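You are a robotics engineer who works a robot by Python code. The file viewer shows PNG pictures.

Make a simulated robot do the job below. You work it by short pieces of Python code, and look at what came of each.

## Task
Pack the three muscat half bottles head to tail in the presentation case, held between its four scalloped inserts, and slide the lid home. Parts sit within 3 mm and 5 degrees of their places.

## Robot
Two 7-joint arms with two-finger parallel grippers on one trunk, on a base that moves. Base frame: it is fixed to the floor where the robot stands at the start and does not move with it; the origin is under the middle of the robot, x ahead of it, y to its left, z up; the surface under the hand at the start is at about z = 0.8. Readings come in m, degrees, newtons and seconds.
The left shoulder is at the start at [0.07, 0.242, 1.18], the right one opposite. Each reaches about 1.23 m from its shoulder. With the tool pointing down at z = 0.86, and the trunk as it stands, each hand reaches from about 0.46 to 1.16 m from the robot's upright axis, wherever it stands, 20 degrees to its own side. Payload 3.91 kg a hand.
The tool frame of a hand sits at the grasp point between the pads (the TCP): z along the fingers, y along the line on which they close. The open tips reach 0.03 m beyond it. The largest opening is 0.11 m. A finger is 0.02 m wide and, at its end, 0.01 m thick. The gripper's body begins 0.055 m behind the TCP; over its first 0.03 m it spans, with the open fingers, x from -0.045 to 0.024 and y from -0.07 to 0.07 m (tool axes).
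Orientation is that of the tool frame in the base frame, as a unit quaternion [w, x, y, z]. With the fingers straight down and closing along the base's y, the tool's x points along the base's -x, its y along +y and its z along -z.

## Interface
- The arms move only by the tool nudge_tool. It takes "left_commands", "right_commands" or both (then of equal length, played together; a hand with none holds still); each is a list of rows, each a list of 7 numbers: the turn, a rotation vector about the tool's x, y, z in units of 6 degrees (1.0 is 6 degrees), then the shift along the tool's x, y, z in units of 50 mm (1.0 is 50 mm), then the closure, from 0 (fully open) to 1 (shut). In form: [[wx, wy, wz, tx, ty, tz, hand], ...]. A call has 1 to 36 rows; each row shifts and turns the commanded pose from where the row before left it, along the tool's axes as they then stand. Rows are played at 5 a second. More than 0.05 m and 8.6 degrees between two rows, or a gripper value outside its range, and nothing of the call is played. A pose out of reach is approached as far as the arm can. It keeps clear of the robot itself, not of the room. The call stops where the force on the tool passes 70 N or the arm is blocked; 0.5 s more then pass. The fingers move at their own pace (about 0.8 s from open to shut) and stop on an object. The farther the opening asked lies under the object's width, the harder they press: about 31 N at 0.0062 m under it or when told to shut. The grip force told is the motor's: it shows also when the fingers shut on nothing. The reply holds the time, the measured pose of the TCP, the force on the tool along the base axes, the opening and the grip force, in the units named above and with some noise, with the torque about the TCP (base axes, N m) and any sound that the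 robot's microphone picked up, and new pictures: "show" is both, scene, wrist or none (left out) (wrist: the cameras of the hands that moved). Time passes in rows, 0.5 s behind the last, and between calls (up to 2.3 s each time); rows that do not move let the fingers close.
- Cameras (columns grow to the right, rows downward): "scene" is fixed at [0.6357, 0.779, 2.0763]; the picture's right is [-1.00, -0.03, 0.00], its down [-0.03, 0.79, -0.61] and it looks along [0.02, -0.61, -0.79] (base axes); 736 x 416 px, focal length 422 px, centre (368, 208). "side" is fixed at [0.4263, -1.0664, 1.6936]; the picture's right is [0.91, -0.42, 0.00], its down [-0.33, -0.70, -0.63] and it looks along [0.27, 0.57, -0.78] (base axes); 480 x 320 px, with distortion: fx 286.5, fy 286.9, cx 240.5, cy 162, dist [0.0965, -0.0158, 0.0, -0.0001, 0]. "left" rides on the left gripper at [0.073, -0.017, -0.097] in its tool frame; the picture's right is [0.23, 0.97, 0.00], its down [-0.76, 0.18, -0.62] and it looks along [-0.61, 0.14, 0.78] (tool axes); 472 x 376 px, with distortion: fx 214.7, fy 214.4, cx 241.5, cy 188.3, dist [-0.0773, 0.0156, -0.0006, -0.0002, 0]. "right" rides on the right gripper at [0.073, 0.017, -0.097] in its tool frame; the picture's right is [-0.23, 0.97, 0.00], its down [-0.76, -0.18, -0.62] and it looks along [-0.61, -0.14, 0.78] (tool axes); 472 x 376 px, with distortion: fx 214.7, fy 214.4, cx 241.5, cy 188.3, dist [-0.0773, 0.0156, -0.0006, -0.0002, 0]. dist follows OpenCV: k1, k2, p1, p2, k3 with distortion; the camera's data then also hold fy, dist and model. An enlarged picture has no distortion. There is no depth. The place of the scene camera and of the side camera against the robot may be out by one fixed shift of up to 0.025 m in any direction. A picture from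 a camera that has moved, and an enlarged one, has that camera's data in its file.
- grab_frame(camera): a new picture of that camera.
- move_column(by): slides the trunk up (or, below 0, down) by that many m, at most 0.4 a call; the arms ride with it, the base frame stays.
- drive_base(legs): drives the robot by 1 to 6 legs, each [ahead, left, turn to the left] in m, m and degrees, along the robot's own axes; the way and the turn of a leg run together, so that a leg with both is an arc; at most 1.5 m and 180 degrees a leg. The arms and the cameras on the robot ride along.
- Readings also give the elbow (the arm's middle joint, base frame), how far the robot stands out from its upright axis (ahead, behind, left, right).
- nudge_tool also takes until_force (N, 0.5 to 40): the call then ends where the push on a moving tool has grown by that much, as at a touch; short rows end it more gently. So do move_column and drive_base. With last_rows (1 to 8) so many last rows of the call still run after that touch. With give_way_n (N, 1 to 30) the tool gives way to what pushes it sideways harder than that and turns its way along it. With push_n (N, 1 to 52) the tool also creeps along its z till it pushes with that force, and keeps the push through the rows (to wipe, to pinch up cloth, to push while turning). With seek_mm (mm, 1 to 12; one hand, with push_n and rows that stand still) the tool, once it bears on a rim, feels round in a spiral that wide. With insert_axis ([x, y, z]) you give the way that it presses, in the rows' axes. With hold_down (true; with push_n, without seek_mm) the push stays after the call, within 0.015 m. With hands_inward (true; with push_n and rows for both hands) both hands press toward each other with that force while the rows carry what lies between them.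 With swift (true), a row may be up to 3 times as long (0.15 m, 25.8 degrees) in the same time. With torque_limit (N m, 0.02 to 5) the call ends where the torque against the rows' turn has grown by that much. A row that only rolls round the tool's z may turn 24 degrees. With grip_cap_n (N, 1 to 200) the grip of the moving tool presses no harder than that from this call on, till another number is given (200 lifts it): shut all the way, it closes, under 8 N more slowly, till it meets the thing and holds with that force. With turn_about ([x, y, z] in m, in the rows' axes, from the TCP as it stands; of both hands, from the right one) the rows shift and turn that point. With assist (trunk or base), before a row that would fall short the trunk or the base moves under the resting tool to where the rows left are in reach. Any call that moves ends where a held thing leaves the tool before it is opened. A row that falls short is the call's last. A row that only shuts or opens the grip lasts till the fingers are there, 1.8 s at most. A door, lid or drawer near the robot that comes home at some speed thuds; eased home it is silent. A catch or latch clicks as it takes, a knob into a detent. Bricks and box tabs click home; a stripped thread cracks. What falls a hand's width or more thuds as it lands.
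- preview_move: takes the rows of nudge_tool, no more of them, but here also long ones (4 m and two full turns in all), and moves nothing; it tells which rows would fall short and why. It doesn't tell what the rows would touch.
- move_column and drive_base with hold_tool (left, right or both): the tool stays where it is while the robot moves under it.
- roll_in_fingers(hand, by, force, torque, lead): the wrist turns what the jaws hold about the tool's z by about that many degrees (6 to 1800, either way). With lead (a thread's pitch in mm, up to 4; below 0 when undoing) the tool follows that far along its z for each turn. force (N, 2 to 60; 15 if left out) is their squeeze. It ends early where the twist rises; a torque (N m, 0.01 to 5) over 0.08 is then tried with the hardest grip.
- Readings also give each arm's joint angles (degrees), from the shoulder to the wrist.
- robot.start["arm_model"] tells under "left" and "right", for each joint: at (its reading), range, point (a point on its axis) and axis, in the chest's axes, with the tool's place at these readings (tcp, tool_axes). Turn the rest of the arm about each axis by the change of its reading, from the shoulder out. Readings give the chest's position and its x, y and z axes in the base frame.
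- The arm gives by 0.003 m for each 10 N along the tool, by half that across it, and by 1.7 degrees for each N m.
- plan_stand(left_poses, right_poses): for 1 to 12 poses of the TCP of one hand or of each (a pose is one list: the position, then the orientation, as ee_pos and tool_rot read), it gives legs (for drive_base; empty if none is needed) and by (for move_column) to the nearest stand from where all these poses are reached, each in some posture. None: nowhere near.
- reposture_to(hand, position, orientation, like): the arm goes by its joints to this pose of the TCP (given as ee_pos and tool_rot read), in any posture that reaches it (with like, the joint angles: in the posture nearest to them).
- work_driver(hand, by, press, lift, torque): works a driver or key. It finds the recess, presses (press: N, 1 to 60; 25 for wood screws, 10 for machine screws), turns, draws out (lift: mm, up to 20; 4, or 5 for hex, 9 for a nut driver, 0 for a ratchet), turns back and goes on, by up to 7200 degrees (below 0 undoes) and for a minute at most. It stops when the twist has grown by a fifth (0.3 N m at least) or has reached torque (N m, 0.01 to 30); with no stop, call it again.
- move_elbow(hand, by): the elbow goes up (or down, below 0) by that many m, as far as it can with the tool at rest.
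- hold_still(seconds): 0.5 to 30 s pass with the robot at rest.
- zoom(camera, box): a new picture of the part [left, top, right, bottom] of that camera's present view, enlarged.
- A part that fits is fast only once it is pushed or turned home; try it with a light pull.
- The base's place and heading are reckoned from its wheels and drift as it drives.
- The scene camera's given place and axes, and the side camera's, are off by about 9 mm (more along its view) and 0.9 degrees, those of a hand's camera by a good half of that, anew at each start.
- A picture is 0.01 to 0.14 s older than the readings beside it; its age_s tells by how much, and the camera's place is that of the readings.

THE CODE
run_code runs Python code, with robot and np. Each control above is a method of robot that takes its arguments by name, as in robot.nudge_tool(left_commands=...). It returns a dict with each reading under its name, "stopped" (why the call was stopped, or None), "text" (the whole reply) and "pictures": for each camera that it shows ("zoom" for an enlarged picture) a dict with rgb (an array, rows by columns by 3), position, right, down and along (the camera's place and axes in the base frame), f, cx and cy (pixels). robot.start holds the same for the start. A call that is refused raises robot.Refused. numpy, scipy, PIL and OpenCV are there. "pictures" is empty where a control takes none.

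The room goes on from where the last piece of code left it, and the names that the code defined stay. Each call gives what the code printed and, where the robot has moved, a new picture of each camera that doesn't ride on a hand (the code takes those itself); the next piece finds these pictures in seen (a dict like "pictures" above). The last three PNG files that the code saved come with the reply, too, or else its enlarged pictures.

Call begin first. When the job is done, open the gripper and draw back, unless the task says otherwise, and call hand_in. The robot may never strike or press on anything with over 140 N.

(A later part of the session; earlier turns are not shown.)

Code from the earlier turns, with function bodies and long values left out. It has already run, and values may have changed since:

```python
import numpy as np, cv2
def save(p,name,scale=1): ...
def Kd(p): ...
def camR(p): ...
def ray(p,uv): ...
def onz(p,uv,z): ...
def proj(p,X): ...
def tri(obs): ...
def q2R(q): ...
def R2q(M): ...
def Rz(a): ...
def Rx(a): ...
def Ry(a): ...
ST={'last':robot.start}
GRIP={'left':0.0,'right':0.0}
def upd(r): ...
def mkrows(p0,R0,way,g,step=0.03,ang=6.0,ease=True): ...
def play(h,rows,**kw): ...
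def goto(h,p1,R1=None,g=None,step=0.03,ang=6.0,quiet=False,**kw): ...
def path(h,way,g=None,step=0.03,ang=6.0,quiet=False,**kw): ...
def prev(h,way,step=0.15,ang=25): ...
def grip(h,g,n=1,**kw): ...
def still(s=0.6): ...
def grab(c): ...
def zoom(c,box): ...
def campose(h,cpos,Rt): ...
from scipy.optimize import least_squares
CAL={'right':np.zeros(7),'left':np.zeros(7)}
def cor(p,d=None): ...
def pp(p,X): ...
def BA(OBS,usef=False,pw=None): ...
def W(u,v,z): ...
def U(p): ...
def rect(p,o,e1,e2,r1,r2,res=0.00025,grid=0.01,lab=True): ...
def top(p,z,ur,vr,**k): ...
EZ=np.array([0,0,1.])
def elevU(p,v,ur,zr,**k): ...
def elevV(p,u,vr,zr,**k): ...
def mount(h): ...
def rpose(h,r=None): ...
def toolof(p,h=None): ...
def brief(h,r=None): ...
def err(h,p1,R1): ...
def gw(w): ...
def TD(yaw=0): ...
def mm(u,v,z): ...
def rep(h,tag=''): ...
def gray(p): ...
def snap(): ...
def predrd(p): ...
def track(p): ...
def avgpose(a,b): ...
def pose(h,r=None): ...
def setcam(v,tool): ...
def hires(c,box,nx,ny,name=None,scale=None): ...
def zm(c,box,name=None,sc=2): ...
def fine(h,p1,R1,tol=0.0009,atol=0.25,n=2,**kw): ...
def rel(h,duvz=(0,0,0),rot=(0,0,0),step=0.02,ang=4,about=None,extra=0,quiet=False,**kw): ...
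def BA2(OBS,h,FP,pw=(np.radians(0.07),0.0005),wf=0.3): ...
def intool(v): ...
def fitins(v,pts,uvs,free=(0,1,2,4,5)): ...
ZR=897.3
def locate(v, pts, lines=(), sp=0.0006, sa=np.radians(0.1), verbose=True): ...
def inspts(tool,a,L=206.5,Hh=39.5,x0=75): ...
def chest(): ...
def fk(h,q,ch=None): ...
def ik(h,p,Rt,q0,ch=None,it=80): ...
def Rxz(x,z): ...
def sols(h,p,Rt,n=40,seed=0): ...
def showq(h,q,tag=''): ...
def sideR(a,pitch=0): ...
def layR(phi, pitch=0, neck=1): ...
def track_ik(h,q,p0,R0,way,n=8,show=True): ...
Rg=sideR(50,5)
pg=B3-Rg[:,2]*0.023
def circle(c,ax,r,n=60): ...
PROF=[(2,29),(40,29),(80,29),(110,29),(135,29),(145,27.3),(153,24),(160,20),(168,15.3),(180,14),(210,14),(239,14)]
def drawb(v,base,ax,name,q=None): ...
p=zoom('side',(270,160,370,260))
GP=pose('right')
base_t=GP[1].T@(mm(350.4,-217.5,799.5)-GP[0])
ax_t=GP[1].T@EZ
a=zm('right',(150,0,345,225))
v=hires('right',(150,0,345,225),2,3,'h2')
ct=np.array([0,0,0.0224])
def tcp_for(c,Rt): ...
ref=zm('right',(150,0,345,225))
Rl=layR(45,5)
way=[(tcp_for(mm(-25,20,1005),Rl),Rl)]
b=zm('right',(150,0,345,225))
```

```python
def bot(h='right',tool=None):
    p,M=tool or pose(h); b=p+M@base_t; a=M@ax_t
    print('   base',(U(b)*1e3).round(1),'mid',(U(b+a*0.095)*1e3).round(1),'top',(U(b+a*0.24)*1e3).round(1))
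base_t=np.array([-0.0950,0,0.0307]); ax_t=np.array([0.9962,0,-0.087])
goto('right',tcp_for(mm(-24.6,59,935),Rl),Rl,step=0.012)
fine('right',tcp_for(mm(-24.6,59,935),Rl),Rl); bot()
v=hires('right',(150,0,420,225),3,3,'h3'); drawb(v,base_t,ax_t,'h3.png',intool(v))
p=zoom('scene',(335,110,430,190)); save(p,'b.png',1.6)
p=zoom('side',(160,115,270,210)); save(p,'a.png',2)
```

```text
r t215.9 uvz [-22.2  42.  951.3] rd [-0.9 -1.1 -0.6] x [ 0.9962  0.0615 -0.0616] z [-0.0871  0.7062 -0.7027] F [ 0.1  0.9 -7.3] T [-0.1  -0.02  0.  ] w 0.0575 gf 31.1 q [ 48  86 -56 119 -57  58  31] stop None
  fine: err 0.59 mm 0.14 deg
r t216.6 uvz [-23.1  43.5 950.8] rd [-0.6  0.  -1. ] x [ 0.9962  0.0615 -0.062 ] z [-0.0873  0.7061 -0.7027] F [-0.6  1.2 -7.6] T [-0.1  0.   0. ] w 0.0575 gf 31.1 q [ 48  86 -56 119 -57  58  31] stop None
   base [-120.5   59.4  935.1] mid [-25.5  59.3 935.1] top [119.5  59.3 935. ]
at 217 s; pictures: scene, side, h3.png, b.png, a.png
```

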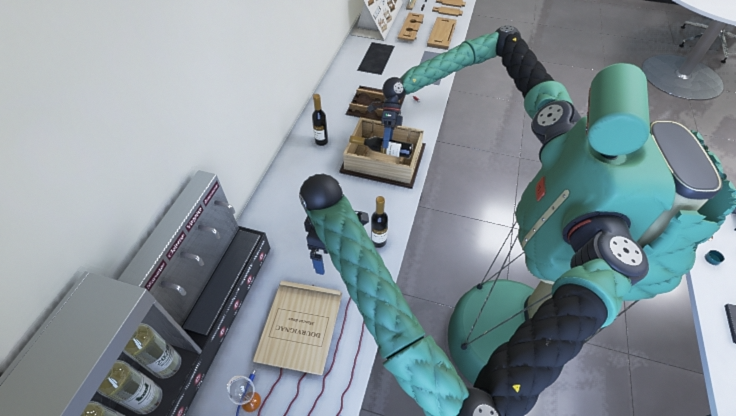

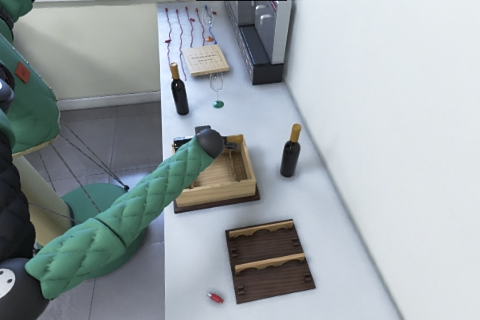

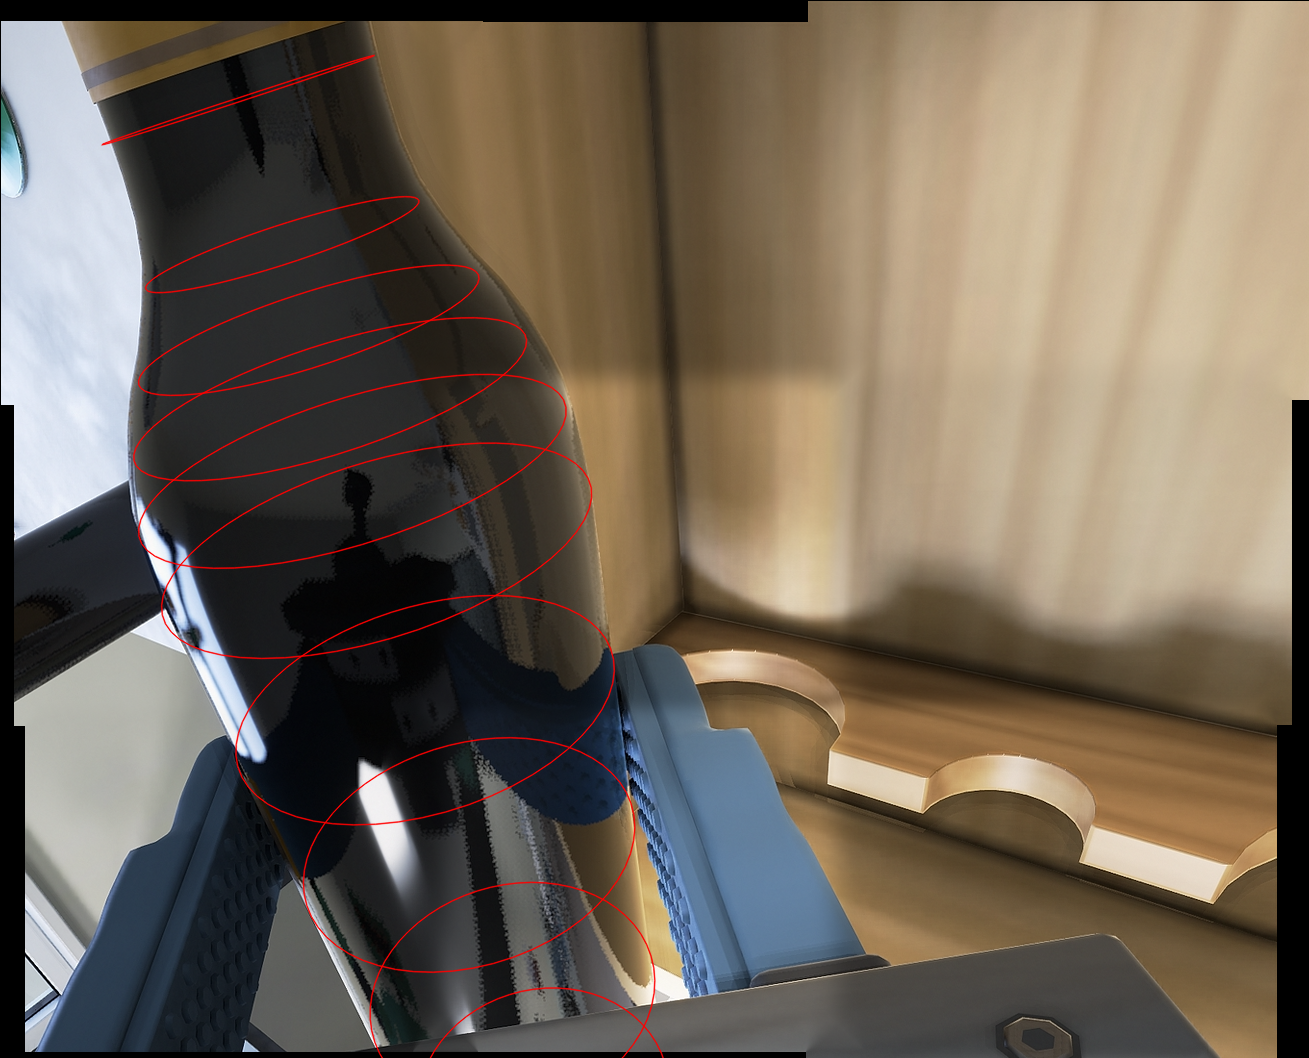

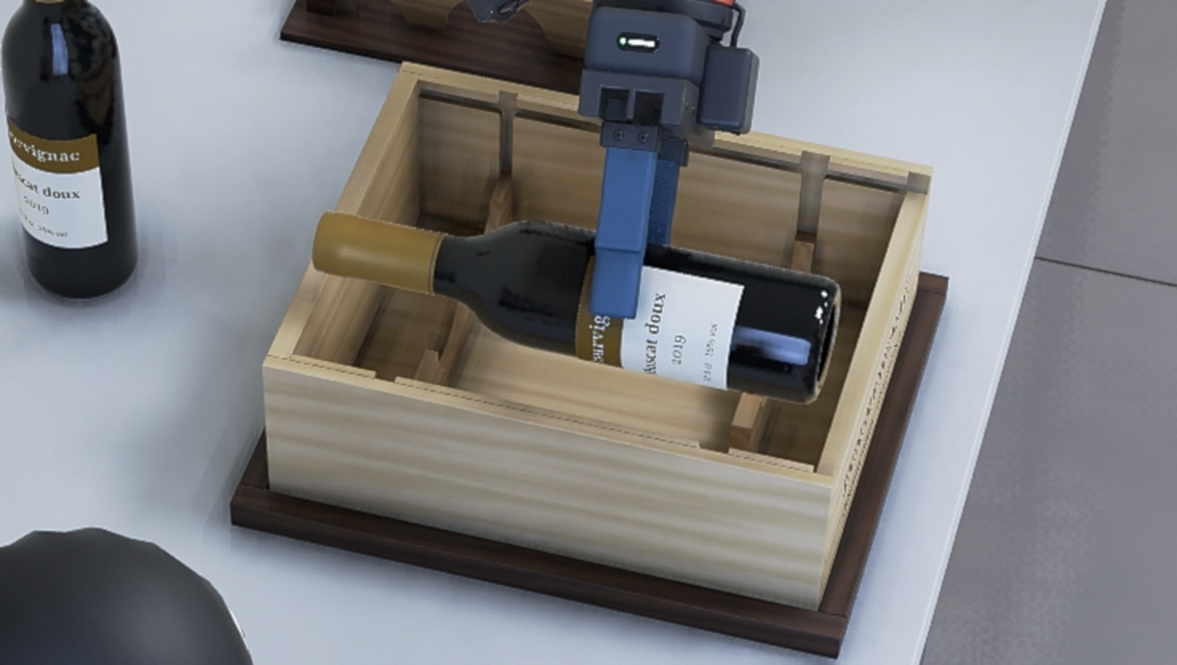

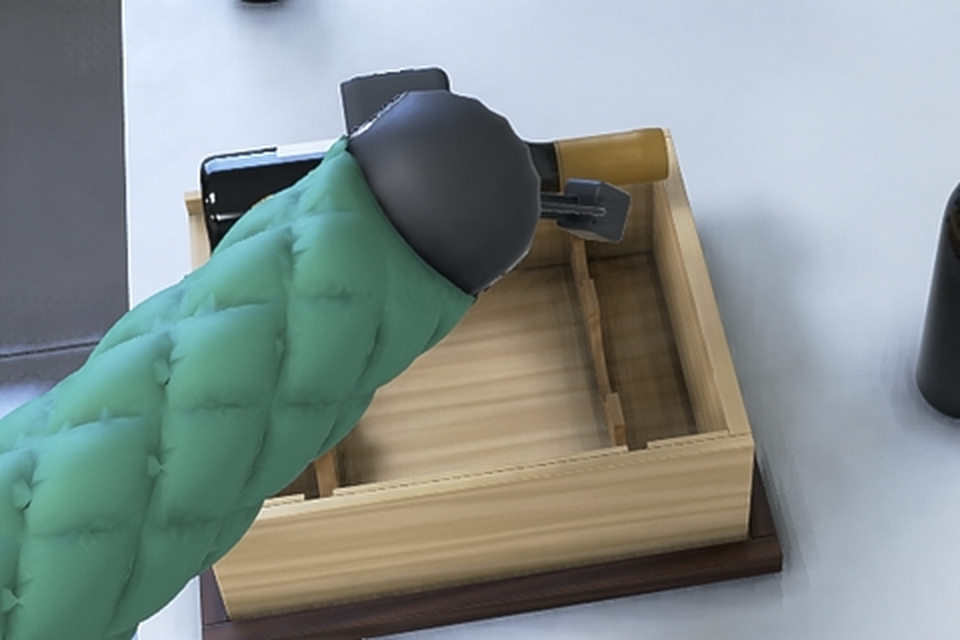

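```python
ps=zoom('scene',(335,110,430,190)); ps['cam']='scene'
pts=[((135,-110.7,ZR),(403,62)),((-135,-110.7,ZR),(933,166)),((135,110.7,ZR),(263,364)),((-135,110.7,ZR),(833,487)),((-124.6,100.3,ZR),(813,465)),((-71.3,100.3,ZR),(699,443)),((83.2,100.3,ZR),(376,373)),((73.2,100.3,ZR),(397,377))]
def calfixed(p,pts,sc,d0=None):
    def res(x):
        q=cor(p,np.append(x,0)); return np.concatenate([(pp(q,np.array([mm(*X) for X,uv in pts]))-(np.array([uv for X,uv in pts])+0.5)/sc+0.5).ravel()/0.6,x[:3]/np.radians(0.9),x[3:]/0.02])
    s=least_squares(res,np.zeros(6),x_scale=1e-3); print(np.degrees(s.x[:3]),s.x[3:]*1e3,s.fun.round(1)); return np.append(s.x,0)
CAL['scene']=np.zeros(7); CAL['scene']=calfixed(ps,pts,1.6)
def big(v,k):
    q=dict(v); q['rgb']=cv2.resize(np.asarray(v['rgb']),None,fx=k,fy=k,interpolation=cv2.INTER_CUBIC); q['f']=v['f']*k; q['cx']=(v['cx']+0.5)*k-0.5; q['cy']=(v['cy']+0.5)*k-0.5; return q
p,M=pose('right'); vv=big(zm('scene',(345,132,420,165)),2); drawb(vv,p+M@base_t,M@ax_t,'a.png')
```

```text
[-0.1739  0.001  -0.0957] [ 0.8327  0.9699 16.26  ] [ 0.2 -0.2 -0.3  0.3 -0.2  1.2 -1.6 -0.   1.2  1.   0.9 -1.5  0.1 -0.6 -0.3 -0.1 -0.2  0.  -0.1  0.   0.   0.8]
at 217 s; pictures: a.png
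```

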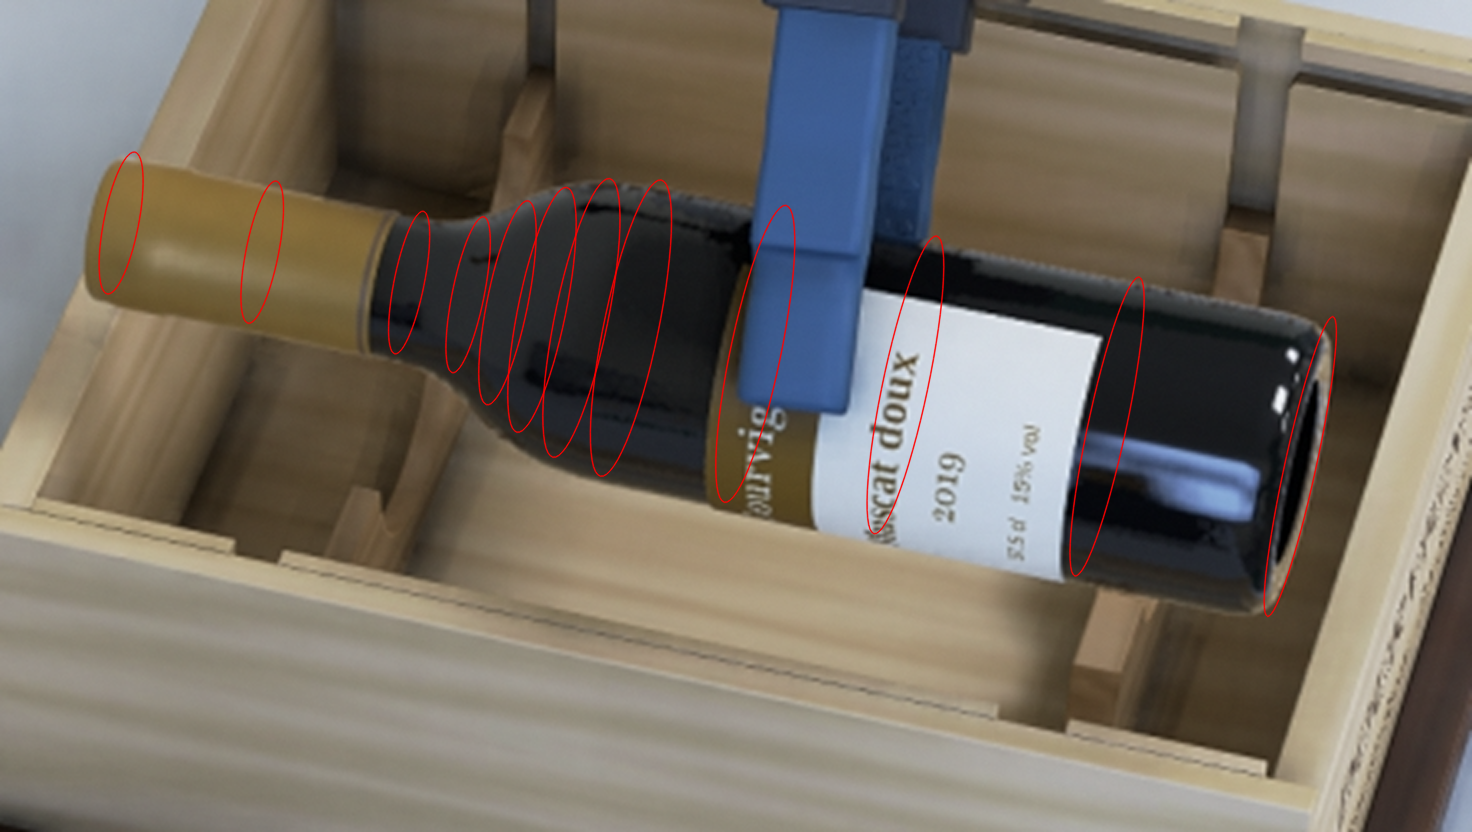

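```python
r=rel('right',(-1.0,0.5,-40),step=0.004,until_force=4,extra=2); bot()
p,M=pose('right'); vv=big(zm('scene',(345,132,420,170)),2); drawb(vv,p+M@base_t,M@ax_t,'a.png')
if not r['stopped']:
    r=rel('right',(0,1,-28),step=0.003,until_force=4,extra=2); bot()
save(grab('right'),'b.png',2)
```

```text
r t219.6 uvz [-24.5  43.6 911.4] rd [-0.2 -0.2 -0.9] x [ 0.9961  0.0622 -0.0621] z [-0.0878  0.7048 -0.704 ] F [-0.   0.4 -7.1] T [-0.1  -0.06  0.  ] w 0.0575 gf 31.2 q [ 45  85 -58 118 -58  55  29] stop None
   base [-121.8   59.3  895.6] mid [-26.8  59.4 895.6] top [118.2  59.5 895.5]
r t222.4 uvz [-24.4  45.6 882.3] rd [ 0.2 -1.2 -0.9] x [ 0.9962  0.0617 -0.0619] z [-0.0875  0.7059 -0.7029] F [ 0.1 -0.3 -7.6] T [-0.14 -0.03  0.05] w 0.0575 gf 30.9 q [ 43  84 -59 117 -59  53  27] stop None
   base [-121.7   61.4  866.6] mid [-26.7  61.4 866.5] top [118.3  61.4 866.5]
at 222 s; pictures: scene, side, a.png, b.png
```

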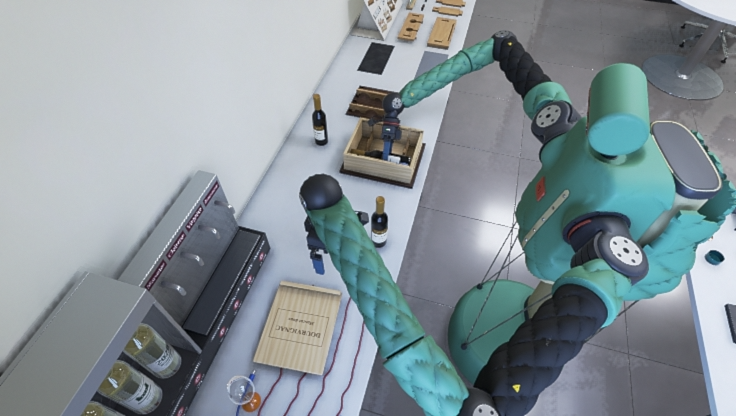

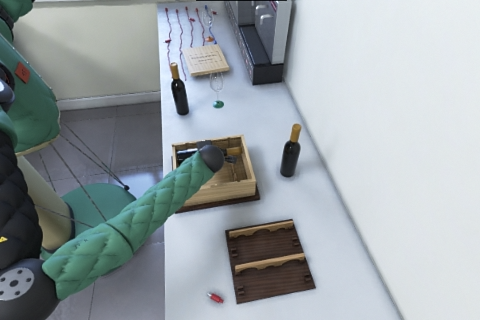

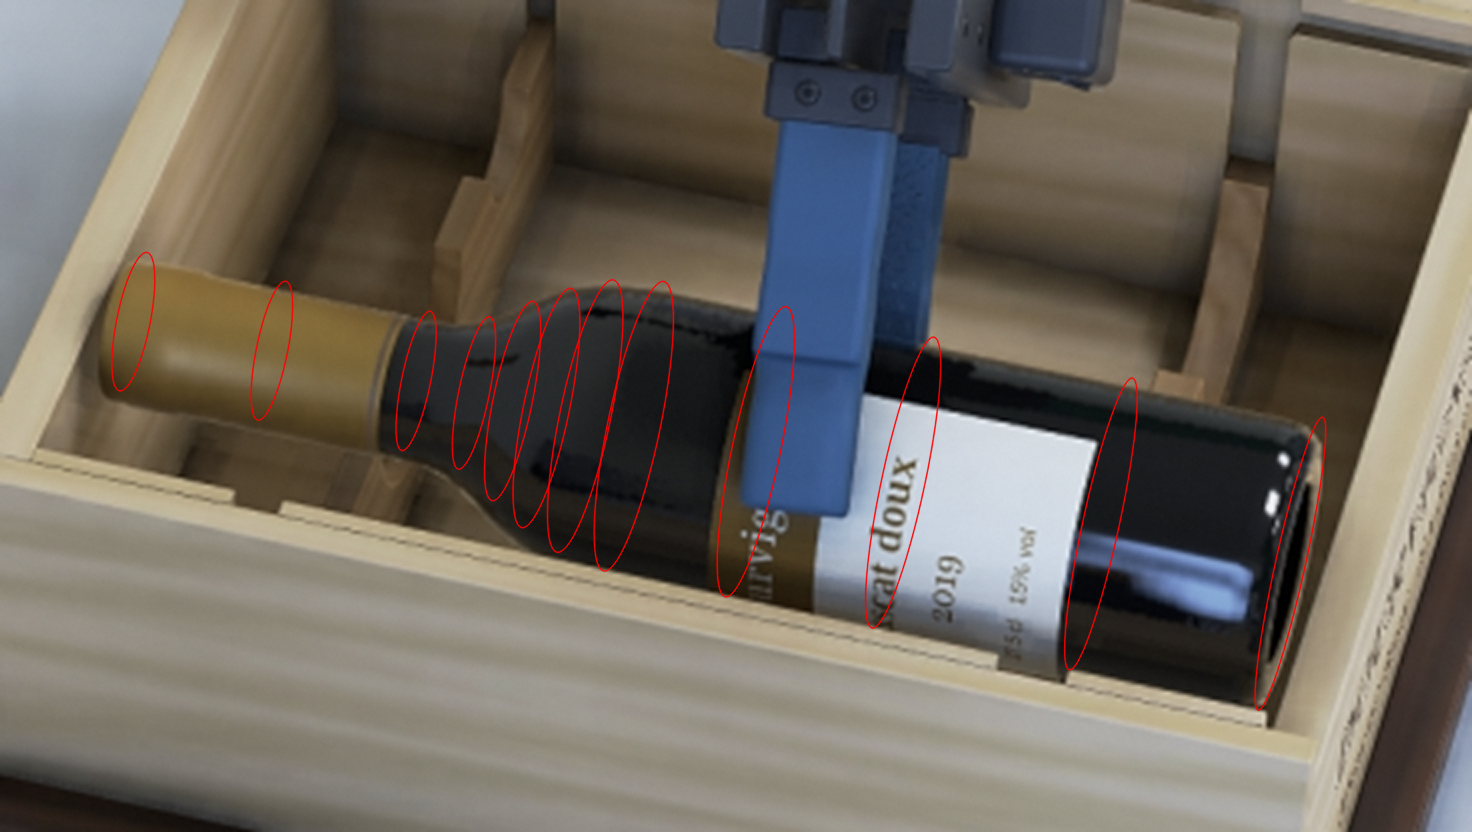

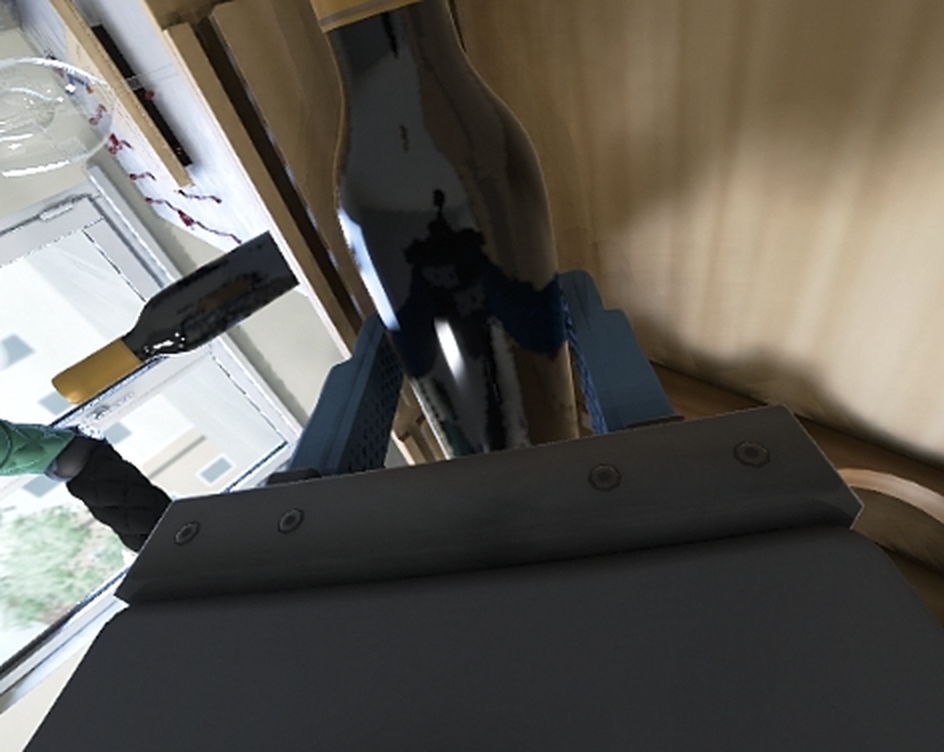

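```python
r=rel('right',(0,4,-10),step=0.0015,until_force=4,extra=2); bot()
if not r['stopped']:
    r=rel('right',(0,0,-15),step=0.001,until_force=5,extra=2); bot()
still(1); brief('right'); bot()
```

```text
r t224.8 uvz [-25.3  48.1 873.7] rd [-0.3 -0.6  0. ] x [ 0.9962  0.0616 -0.0611] z [-0.0868  0.7059 -0.703 ] F [ 0.7 -0.6 -7.3] T [-0.11 -0.03 -0.03] w 0.0575 gf 31.3 q [ 43  83 -59 117 -60  53  27] stop None
   base [-122.6   63.9  857.9] mid [-27.6  63.9 857.9] top [117.4  63.9 858. ]
STOPPED: stopped in row 15 (right hand): the force on the tool changed by as much as was asked; the commanded pose now lies on the row's line, as far along as the tool got
r t228.3 uvz [-24.   49.4 862.7] rd [ 0.1 -0.3 -0.5] x [ 0.9964  0.0624 -0.0566] z [-0.0841  0.7074 -0.7018] F [ 0.4  1.9 -5.1] T [-0.05 -0.06 -0.02] w 0.0575 gf 31.1 q [ 42  83 -59 117 -60  52  26] stop stopped in row 15 (right hand): the force on the tool changed by as much as was asked; the commanded pose now lies on the row's line, as far along as the tool got
   base [-121.3   65.1  846.5] mid [-26.3  65.2 846.9] top [118.7  65.3 847.6]
r t229.3 uvz [-23.9  49.2 862.9] rd [ 0.2 -0.3 -0.5] x [ 0.9963  0.0642 -0.0578] z [-0.0863  0.7057 -0.7033] F [-0.5  1.1 -4. ] T [-0.1  -0.27  0.08] w 0.0575 gf 31.2 q [ 42  83 -59 117 -60  52  27] stop None
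   base [-121.2   64.8  846.8] mid [-26.2  65.  847.2] top [118.8  65.4 847.7]
at 229 s; pictures: scene, side
```

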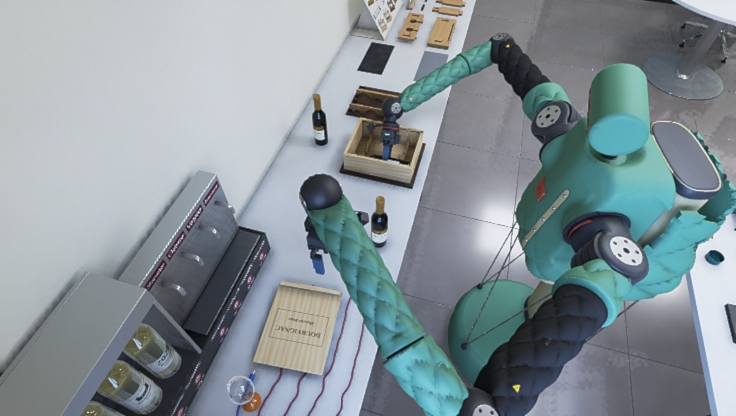

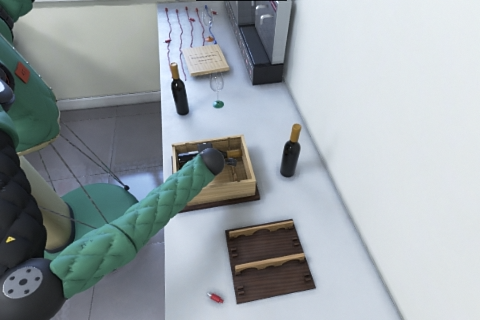

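```python
r=rel('right',(0,0.3,-1.5),step=0.0005,extra=3); bot()
grip('right',gw(0.0615),n=3); still(1); brief('right')
save(grab('right'),'b.png',2)
```

```text
r t230.9 uvz [-24.3  49.2 862.8] rd [ 0.2 -0.3 -0.5] x [ 0.9963  0.0638 -0.0574] z [-0.0857  0.7071 -0.7019] F [-0.5  1.4 -0.7] T [ 0.03 -0.26  0.04] w 0.0575 gf 30.9 q [ 42  83 -59 117 -60  52  26] stop None
   base [-121.6   64.9  846.7] mid [-26.6  65.1 847.1] top [118.4  65.4 847.7]
r t232.3 uvz [-24.3  49.4 863.2] rd [ 0.2 -0.3 -0.5] x [ 0.9963  0.064  -0.0578] z [-0.0861  0.7075 -0.7015] F [-0.1  0.3  0.1] T [ 0.01 -0.02  0.  ] w 0.0615 gf 0.1 q [ 42  83 -59 117 -60  52  26] stop None
r t233.3 uvz [-23.8  50.1 863.7] rd [-0.3 -1.1 -1.2] x [ 0.9963  0.0636 -0.0585] z [-0.0863  0.7067 -0.7022] F [ 0.2 -0.  -0.1] T [ 0.01  0.02 -0.01] w 0.0615 gf 0.1 q [ 42  83 -59 117 -60  52  26] stop None
at 233 s; pictures: scene, side, b.png
```

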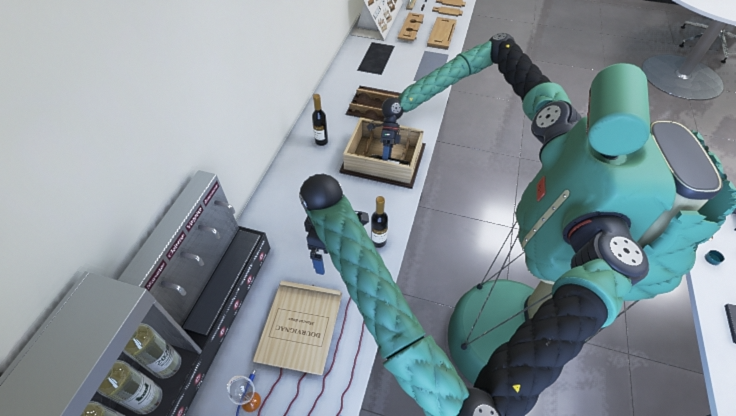

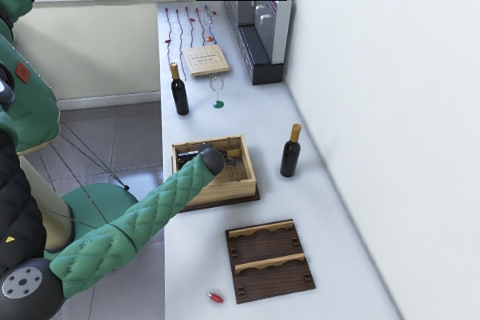

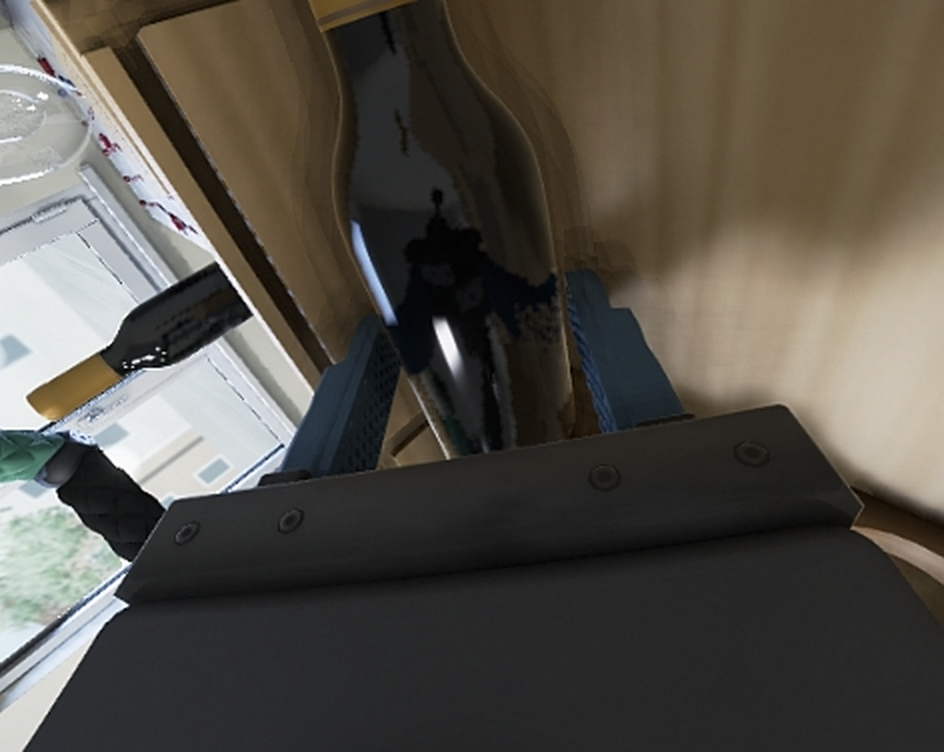

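```python
p,M=pose('right')
goto('right',p-M[:,2]*0.015,M,step=0.003,until_force=5)
p,M=pose('right')
goto('right',p-M[:,2]*0.035,M,step=0.008,until_force=5)
rel('right',(0,0,130),step=0.02)
p=zoom('scene',(335,110,430,190)); save(p,'b.png',1.6)
```

```text
r t235.0 uvz [-22.4  39.6 872.3] rd [-0.6 -0.3 -0.8] x [ 0.9961  0.0544 -0.0691] z [-0.0873  0.7066 -0.7022] F [ 0.  -0.4 -0.6] T [ 0.04 -0.02  0.01] w 0.0615 gf 0.0 q [ 42  84 -59 116 -59  53  26] stop None
r t236.9 uvz [-19.6  13.9 897.3] rd [ 0.3 -0.4 -0.7] x [ 0.9961  0.0542 -0.069 ] z [-0.0871  0.7068 -0.702 ] F [-0.7 -0.8 -0.5] T [ 0.03 -0.01  0.04] w 0.0615 gf 0.0 q [ 43  86 -57 116 -56  55  24] stop None
r t239.0 uvz [ -21.2   15.7 1026.3] rd [ 0.2 -0.6 -0.7] x [ 0.9961  0.055  -0.069 ] z [-0.0876  0.7061 -0.7027] F [-0.5  0.2 -0.4] T [-0.04 -0.    0.  ] w 0.0615 gf 0.1 q [ 49  89 -50 118 -52  64  33] stop None
at 239 s; pictures: scene, side, b.png
```

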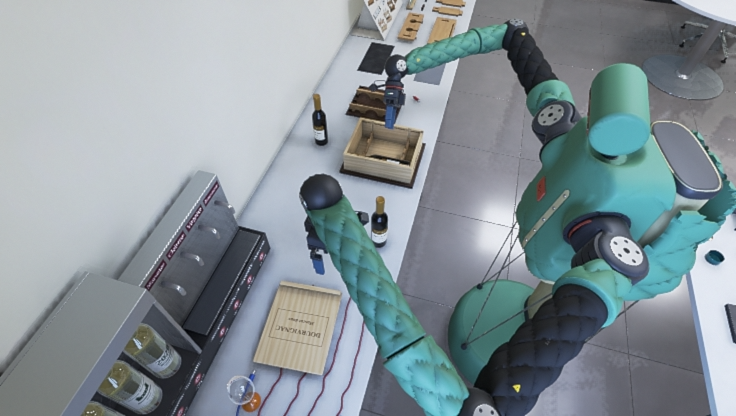

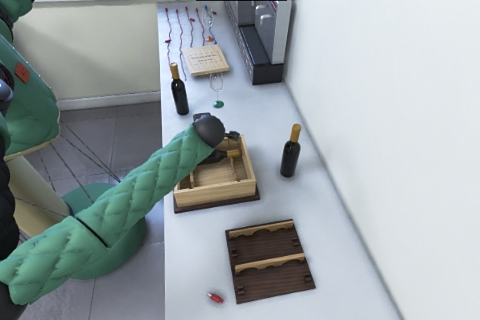

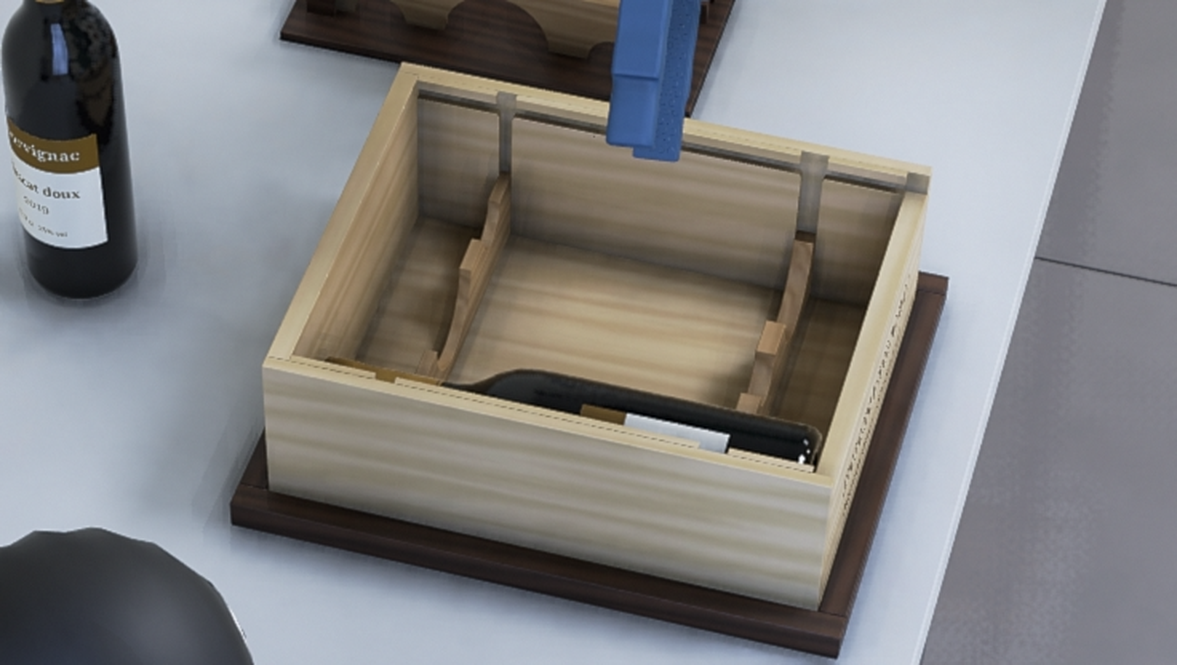

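```python
B2=mm(281.4,-23.9,893); Rg=sideR(80,5); pg=B2-Rg[:,2]*0.023; pre=B2-Rg[:,2]*0.10+[0,0,0.07]
Rl=layR(-44,5)
way=[(mm(100,-200,1050),sideR(60,5)),(pre+[0,0,0.04],Rg)]
way2=[(pre,Rg),(pg,Rg),(pg+[0,0,0.13],Rg),(mm(100,-150,1040),Rg),(mm(0,-60,1030),layR(10,5)),(tcp_for(mm(-25,-50,1000),Rl),Rl),(tcp_for(mm(-25,-66,846),Rl),Rl)]
prev('right',way+way2)
p0,R0=pose('right'); track_ik('right',ST['last']['right_joint angles'],p0,R0,way+way2)
path('right',way,g=0.0)
goto('right',pre,Rg,step=0.015)
print(U(ST['last']['right_elbow']))
save(grab('right'),'a.png',2)
```

```text
21 rows: every row is in reach
   ok [  67   97  -82   98    9   45 -107] elbow [-469. -456. 1199.] wrist [   5. -364. 1067.]
   ok [ 70  71 -80  67  -4  69 -99] elbow [-259. -358. 1118.] wrist [ 231. -308. 1028.]
   ok [  68   70  -80   65   -3   70 -102] elbow [-254. -353. 1104.] wrist [ 231. -308.  988.]
   ok [  64   64  -81   65   -1   65 -107] elbow [-223. -319. 1068.] wrist [ 244. -233.  912.]
   ok [ 72  68 -80  71  -5  63 -97] elbow [-238. -342. 1117.] wrist [ 244. -233. 1041.]
   ok [  68   90  -81   92    1   63 -103] elbow [-408. -440. 1174.] wrist [  67. -336. 1057.]
   ok [ 65  84 -60 115 -79  93  46] elbow [-358. -420. 1162.] wrist [  17.  -93. 1216.]
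   ok [ 125   63 -136  122  -96  113   68] elbow [-231. -319. 1317.] wrist [  -6.   97. 1152.]
   ok [ 112   60 -140  118 -104  101   73] elbow [-194. -298. 1265.] wrist [ -6.  81. 998.]
r t244.6 uvz [ 266.7 -121.  1014.1] rd [-0.1 -0.2 -0.2] x [0.0061 0.0835 0.9965] z [ 0.1758  0.9809 -0.0833] F [-0.1 -0.8  0.4] T [0.01 0.01 0.01] w 0.1097 gf 0.0 q [ 70  72 -78  69  -4  68 -99] stop None
r t245.9 uvz [ 263.5 -123.7  971. ] rd [ 0.3 -1.  -0.4] x [0.0173 0.0854 0.9962] z [ 0.1664  0.9822 -0.0871] F [ 0.2 -0.  -0.5] T [ 0.03 -0.    0.01] w 0.1097 gf 0.1 q [  66   71  -78   67   -4   70 -102] stop None
[-0.2629 -0.364   1.1076]
at 246 s; pictures: scene, side, a.png
```

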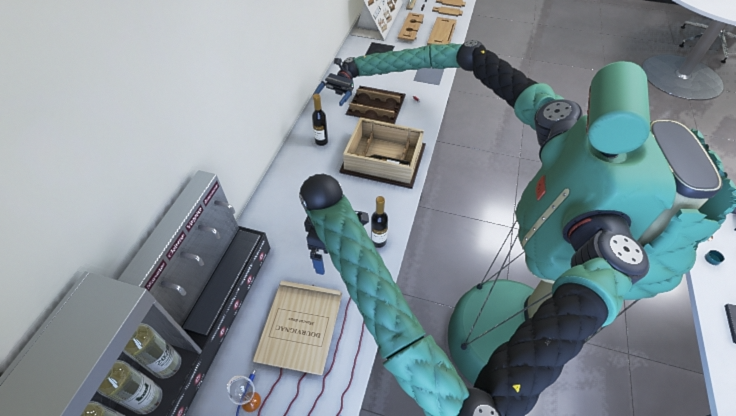

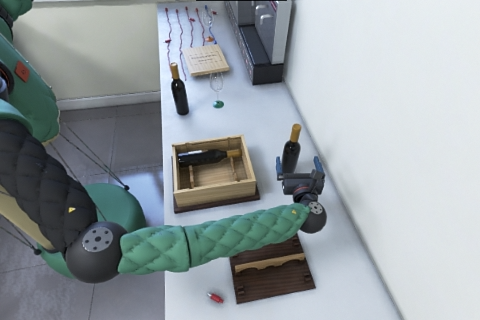

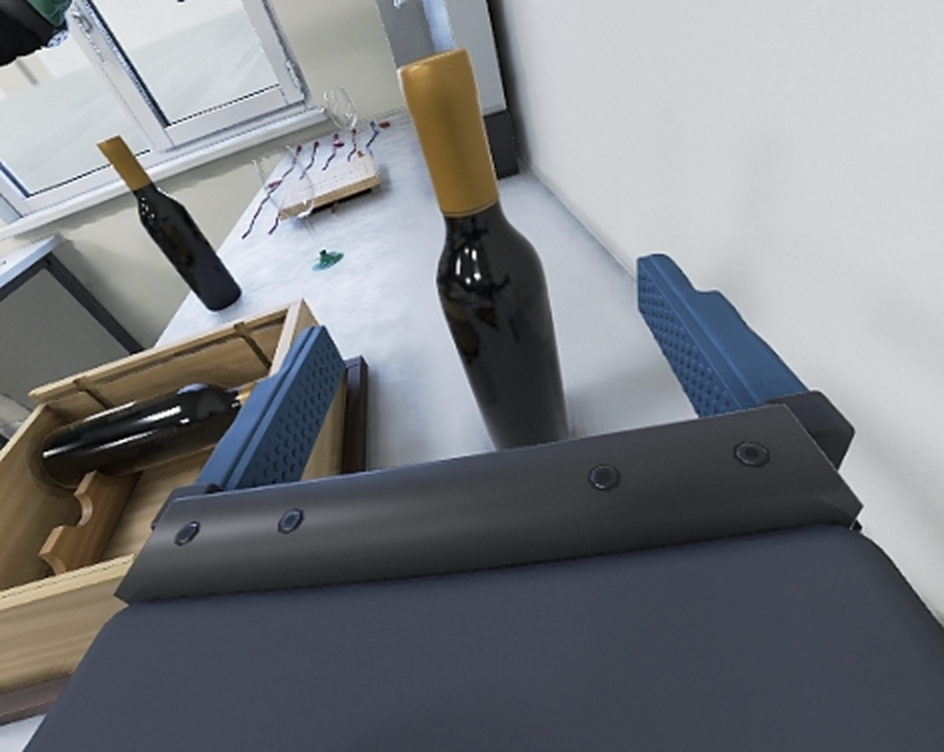

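```python
goto('right',pg-Rg[:,2]*0.01+[0,0,0.02],Rg,step=0.01,until_force=6)
goto('right',pg,Rg,step=0.005,until_force=5)
fine('right',pg,Rg,until_force=5)
print(U(ST['last']['right_elbow']))
v=hires('right',(150,0,345,225),2,3,'h1')
drawb(v,mm(281.4,-23.9,799.5),EZ,'h1.png')
```

```text
r t249.8 uvz [275.6 -57.  916. ] rd [-0.6 -0.2 -0.8] x [0.0182 0.0898 0.9958] z [ 0.1703  0.9811 -0.0916] F [-0.2 -0.5 -0.4] T [0.03 0.03 0.01] w 0.1097 gf 0.0 q [  65   67  -80   68   -2   64 -106] stop None
r t251.3 uvz [277.7 -45.7 895.5] rd [ 0.6 -0.3 -0.5] x [0.0176 0.0881 0.996 ] z [ 0.1699  0.9814 -0.0898] F [-0.4  0.7  0.6] T [0.01 0.05 0.01] w 0.1097 gf 0.1 q [  64   65  -80   67   -2   64 -107] stop None
  fine: err 0.23 mm 0.27 deg
r t252.9 uvz [277.5 -46.3 894.8] rd [-0.5 -0.4 -0.5] x [0.0108 0.087  0.9962] z [ 0.1713  0.9813 -0.0875] F [ 0.4 -0.2  0.1] T [ 0.02  0.01 -0.01] w 0.1097 gf 0.1 q [  63   65  -80   67   -2   64 -107] stop None
[-0.2337 -0.3295  1.0687]
at 253 s; pictures: scene, side, h1.png
```

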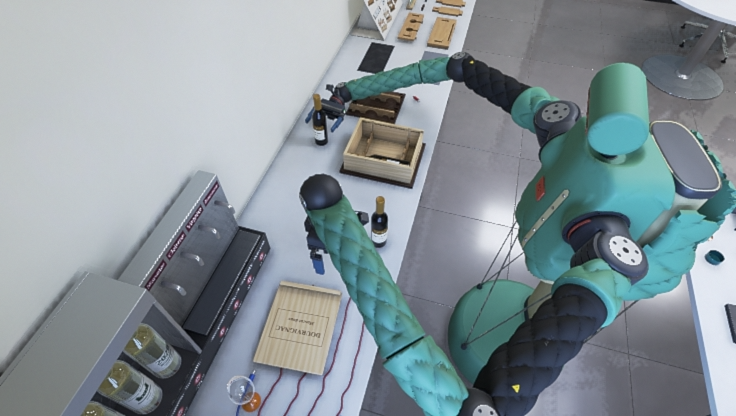

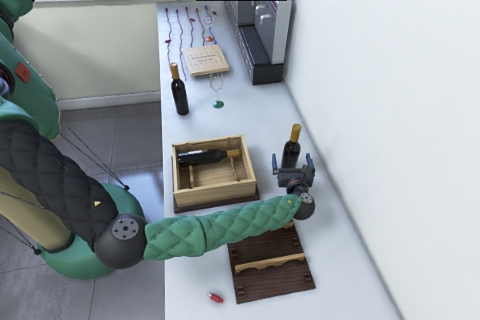

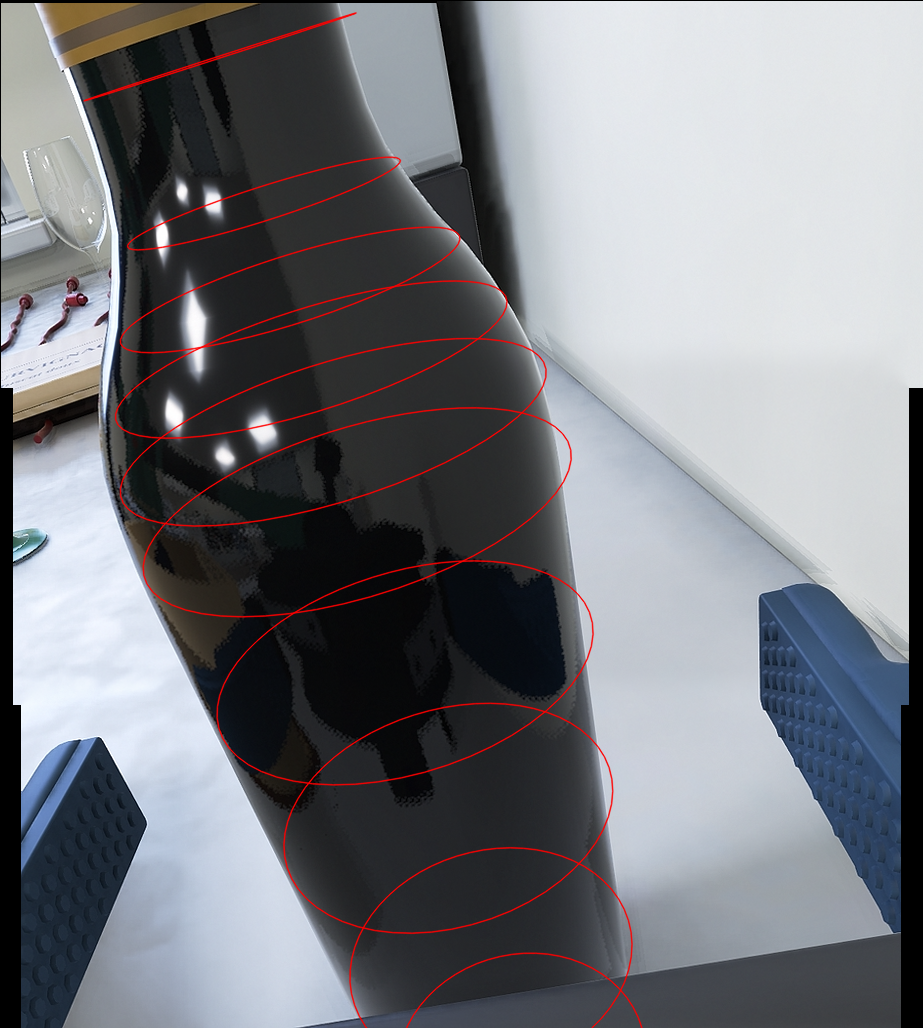

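```python
g=GRIP['right']
play('right',[[0,0,0,0,-0.024,0,g],[0,0,0,0,0,0,gw(0.066)]]); play('right',[[0,0,0,0,0,0,gw(0.066)]]); grip('right',1.0,n=4)
GP=pose('right'); print(GP[1].T@(mm(281.4,-23.9,799.5)-GP[0]), GP[1].T@EZ)
rel('right',(0,0,6),step=0.002,extra=2)
rel('right',(0,0,12),step=0.003,extra=2); still(1); brief('right')
base_t=np.array([-0.0934,0,0.0305]); ax_t=np.array([0.9962,0,-0.087])
v=hires('right',(150,0,345,225),2,3,'h2'); drawb(v,base_t,ax_t,'h2.png',intool(v))
ref=zm('right',(150,0,345,225))
```

```text
r t255.4 uvz [276.2 -45.1 893.8] rd [ 0.1 -0.7  0.1] x [0.0168 0.0839 0.9963] z [ 0.1765  0.9806 -0.0856] F [-0.1  0.3  1. ] T [ 0.   -0.01  0.  ] w 0.0573 gf 31.2 q [  63   65  -79   68   -2   63 -107] stop None
[-0.0921  0.0015  0.0298] [ 0.9963 -0.0017 -0.0856]
r t256.7 uvz [275.9 -45.2 899.3] rd [ 0.6 -0.4 -0.5] x [0.0179 0.0876 0.996 ] z [ 0.1778  0.98   -0.0894] F [-0.6  0.2 -7.2] T [-0.16  0.01  0.  ] w 0.0573 gf 30.6 q [  63   66  -79   68   -2   63 -107] stop None
r t258.2 uvz [276.8 -46.1 911.3] rd [-0.4 -0.6 -0.5] x [0.019  0.0869 0.996 ] z [ 0.1778  0.98   -0.0889] F [-0.8  0.3 -7.2] T [-0.13  0.02  0.03] w 0.0573 gf 30.9 q [  64   66  -79   69   -2   63 -106] stop None
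r t259.2 uvz [276.8 -46.1 911.4] rd [-0.4 -0.5 -0.5] x [0.019 0.087 0.996] z [ 0.1778  0.98   -0.089 ] F [-0.8  0.1 -7.9] T [-0.13  0.03  0.  ] w 0.0573 gf 31.2 q [  64   66  -79   69   -2   63 -106] stop None
at 259 s; pictures: scene, side, h2.png
```

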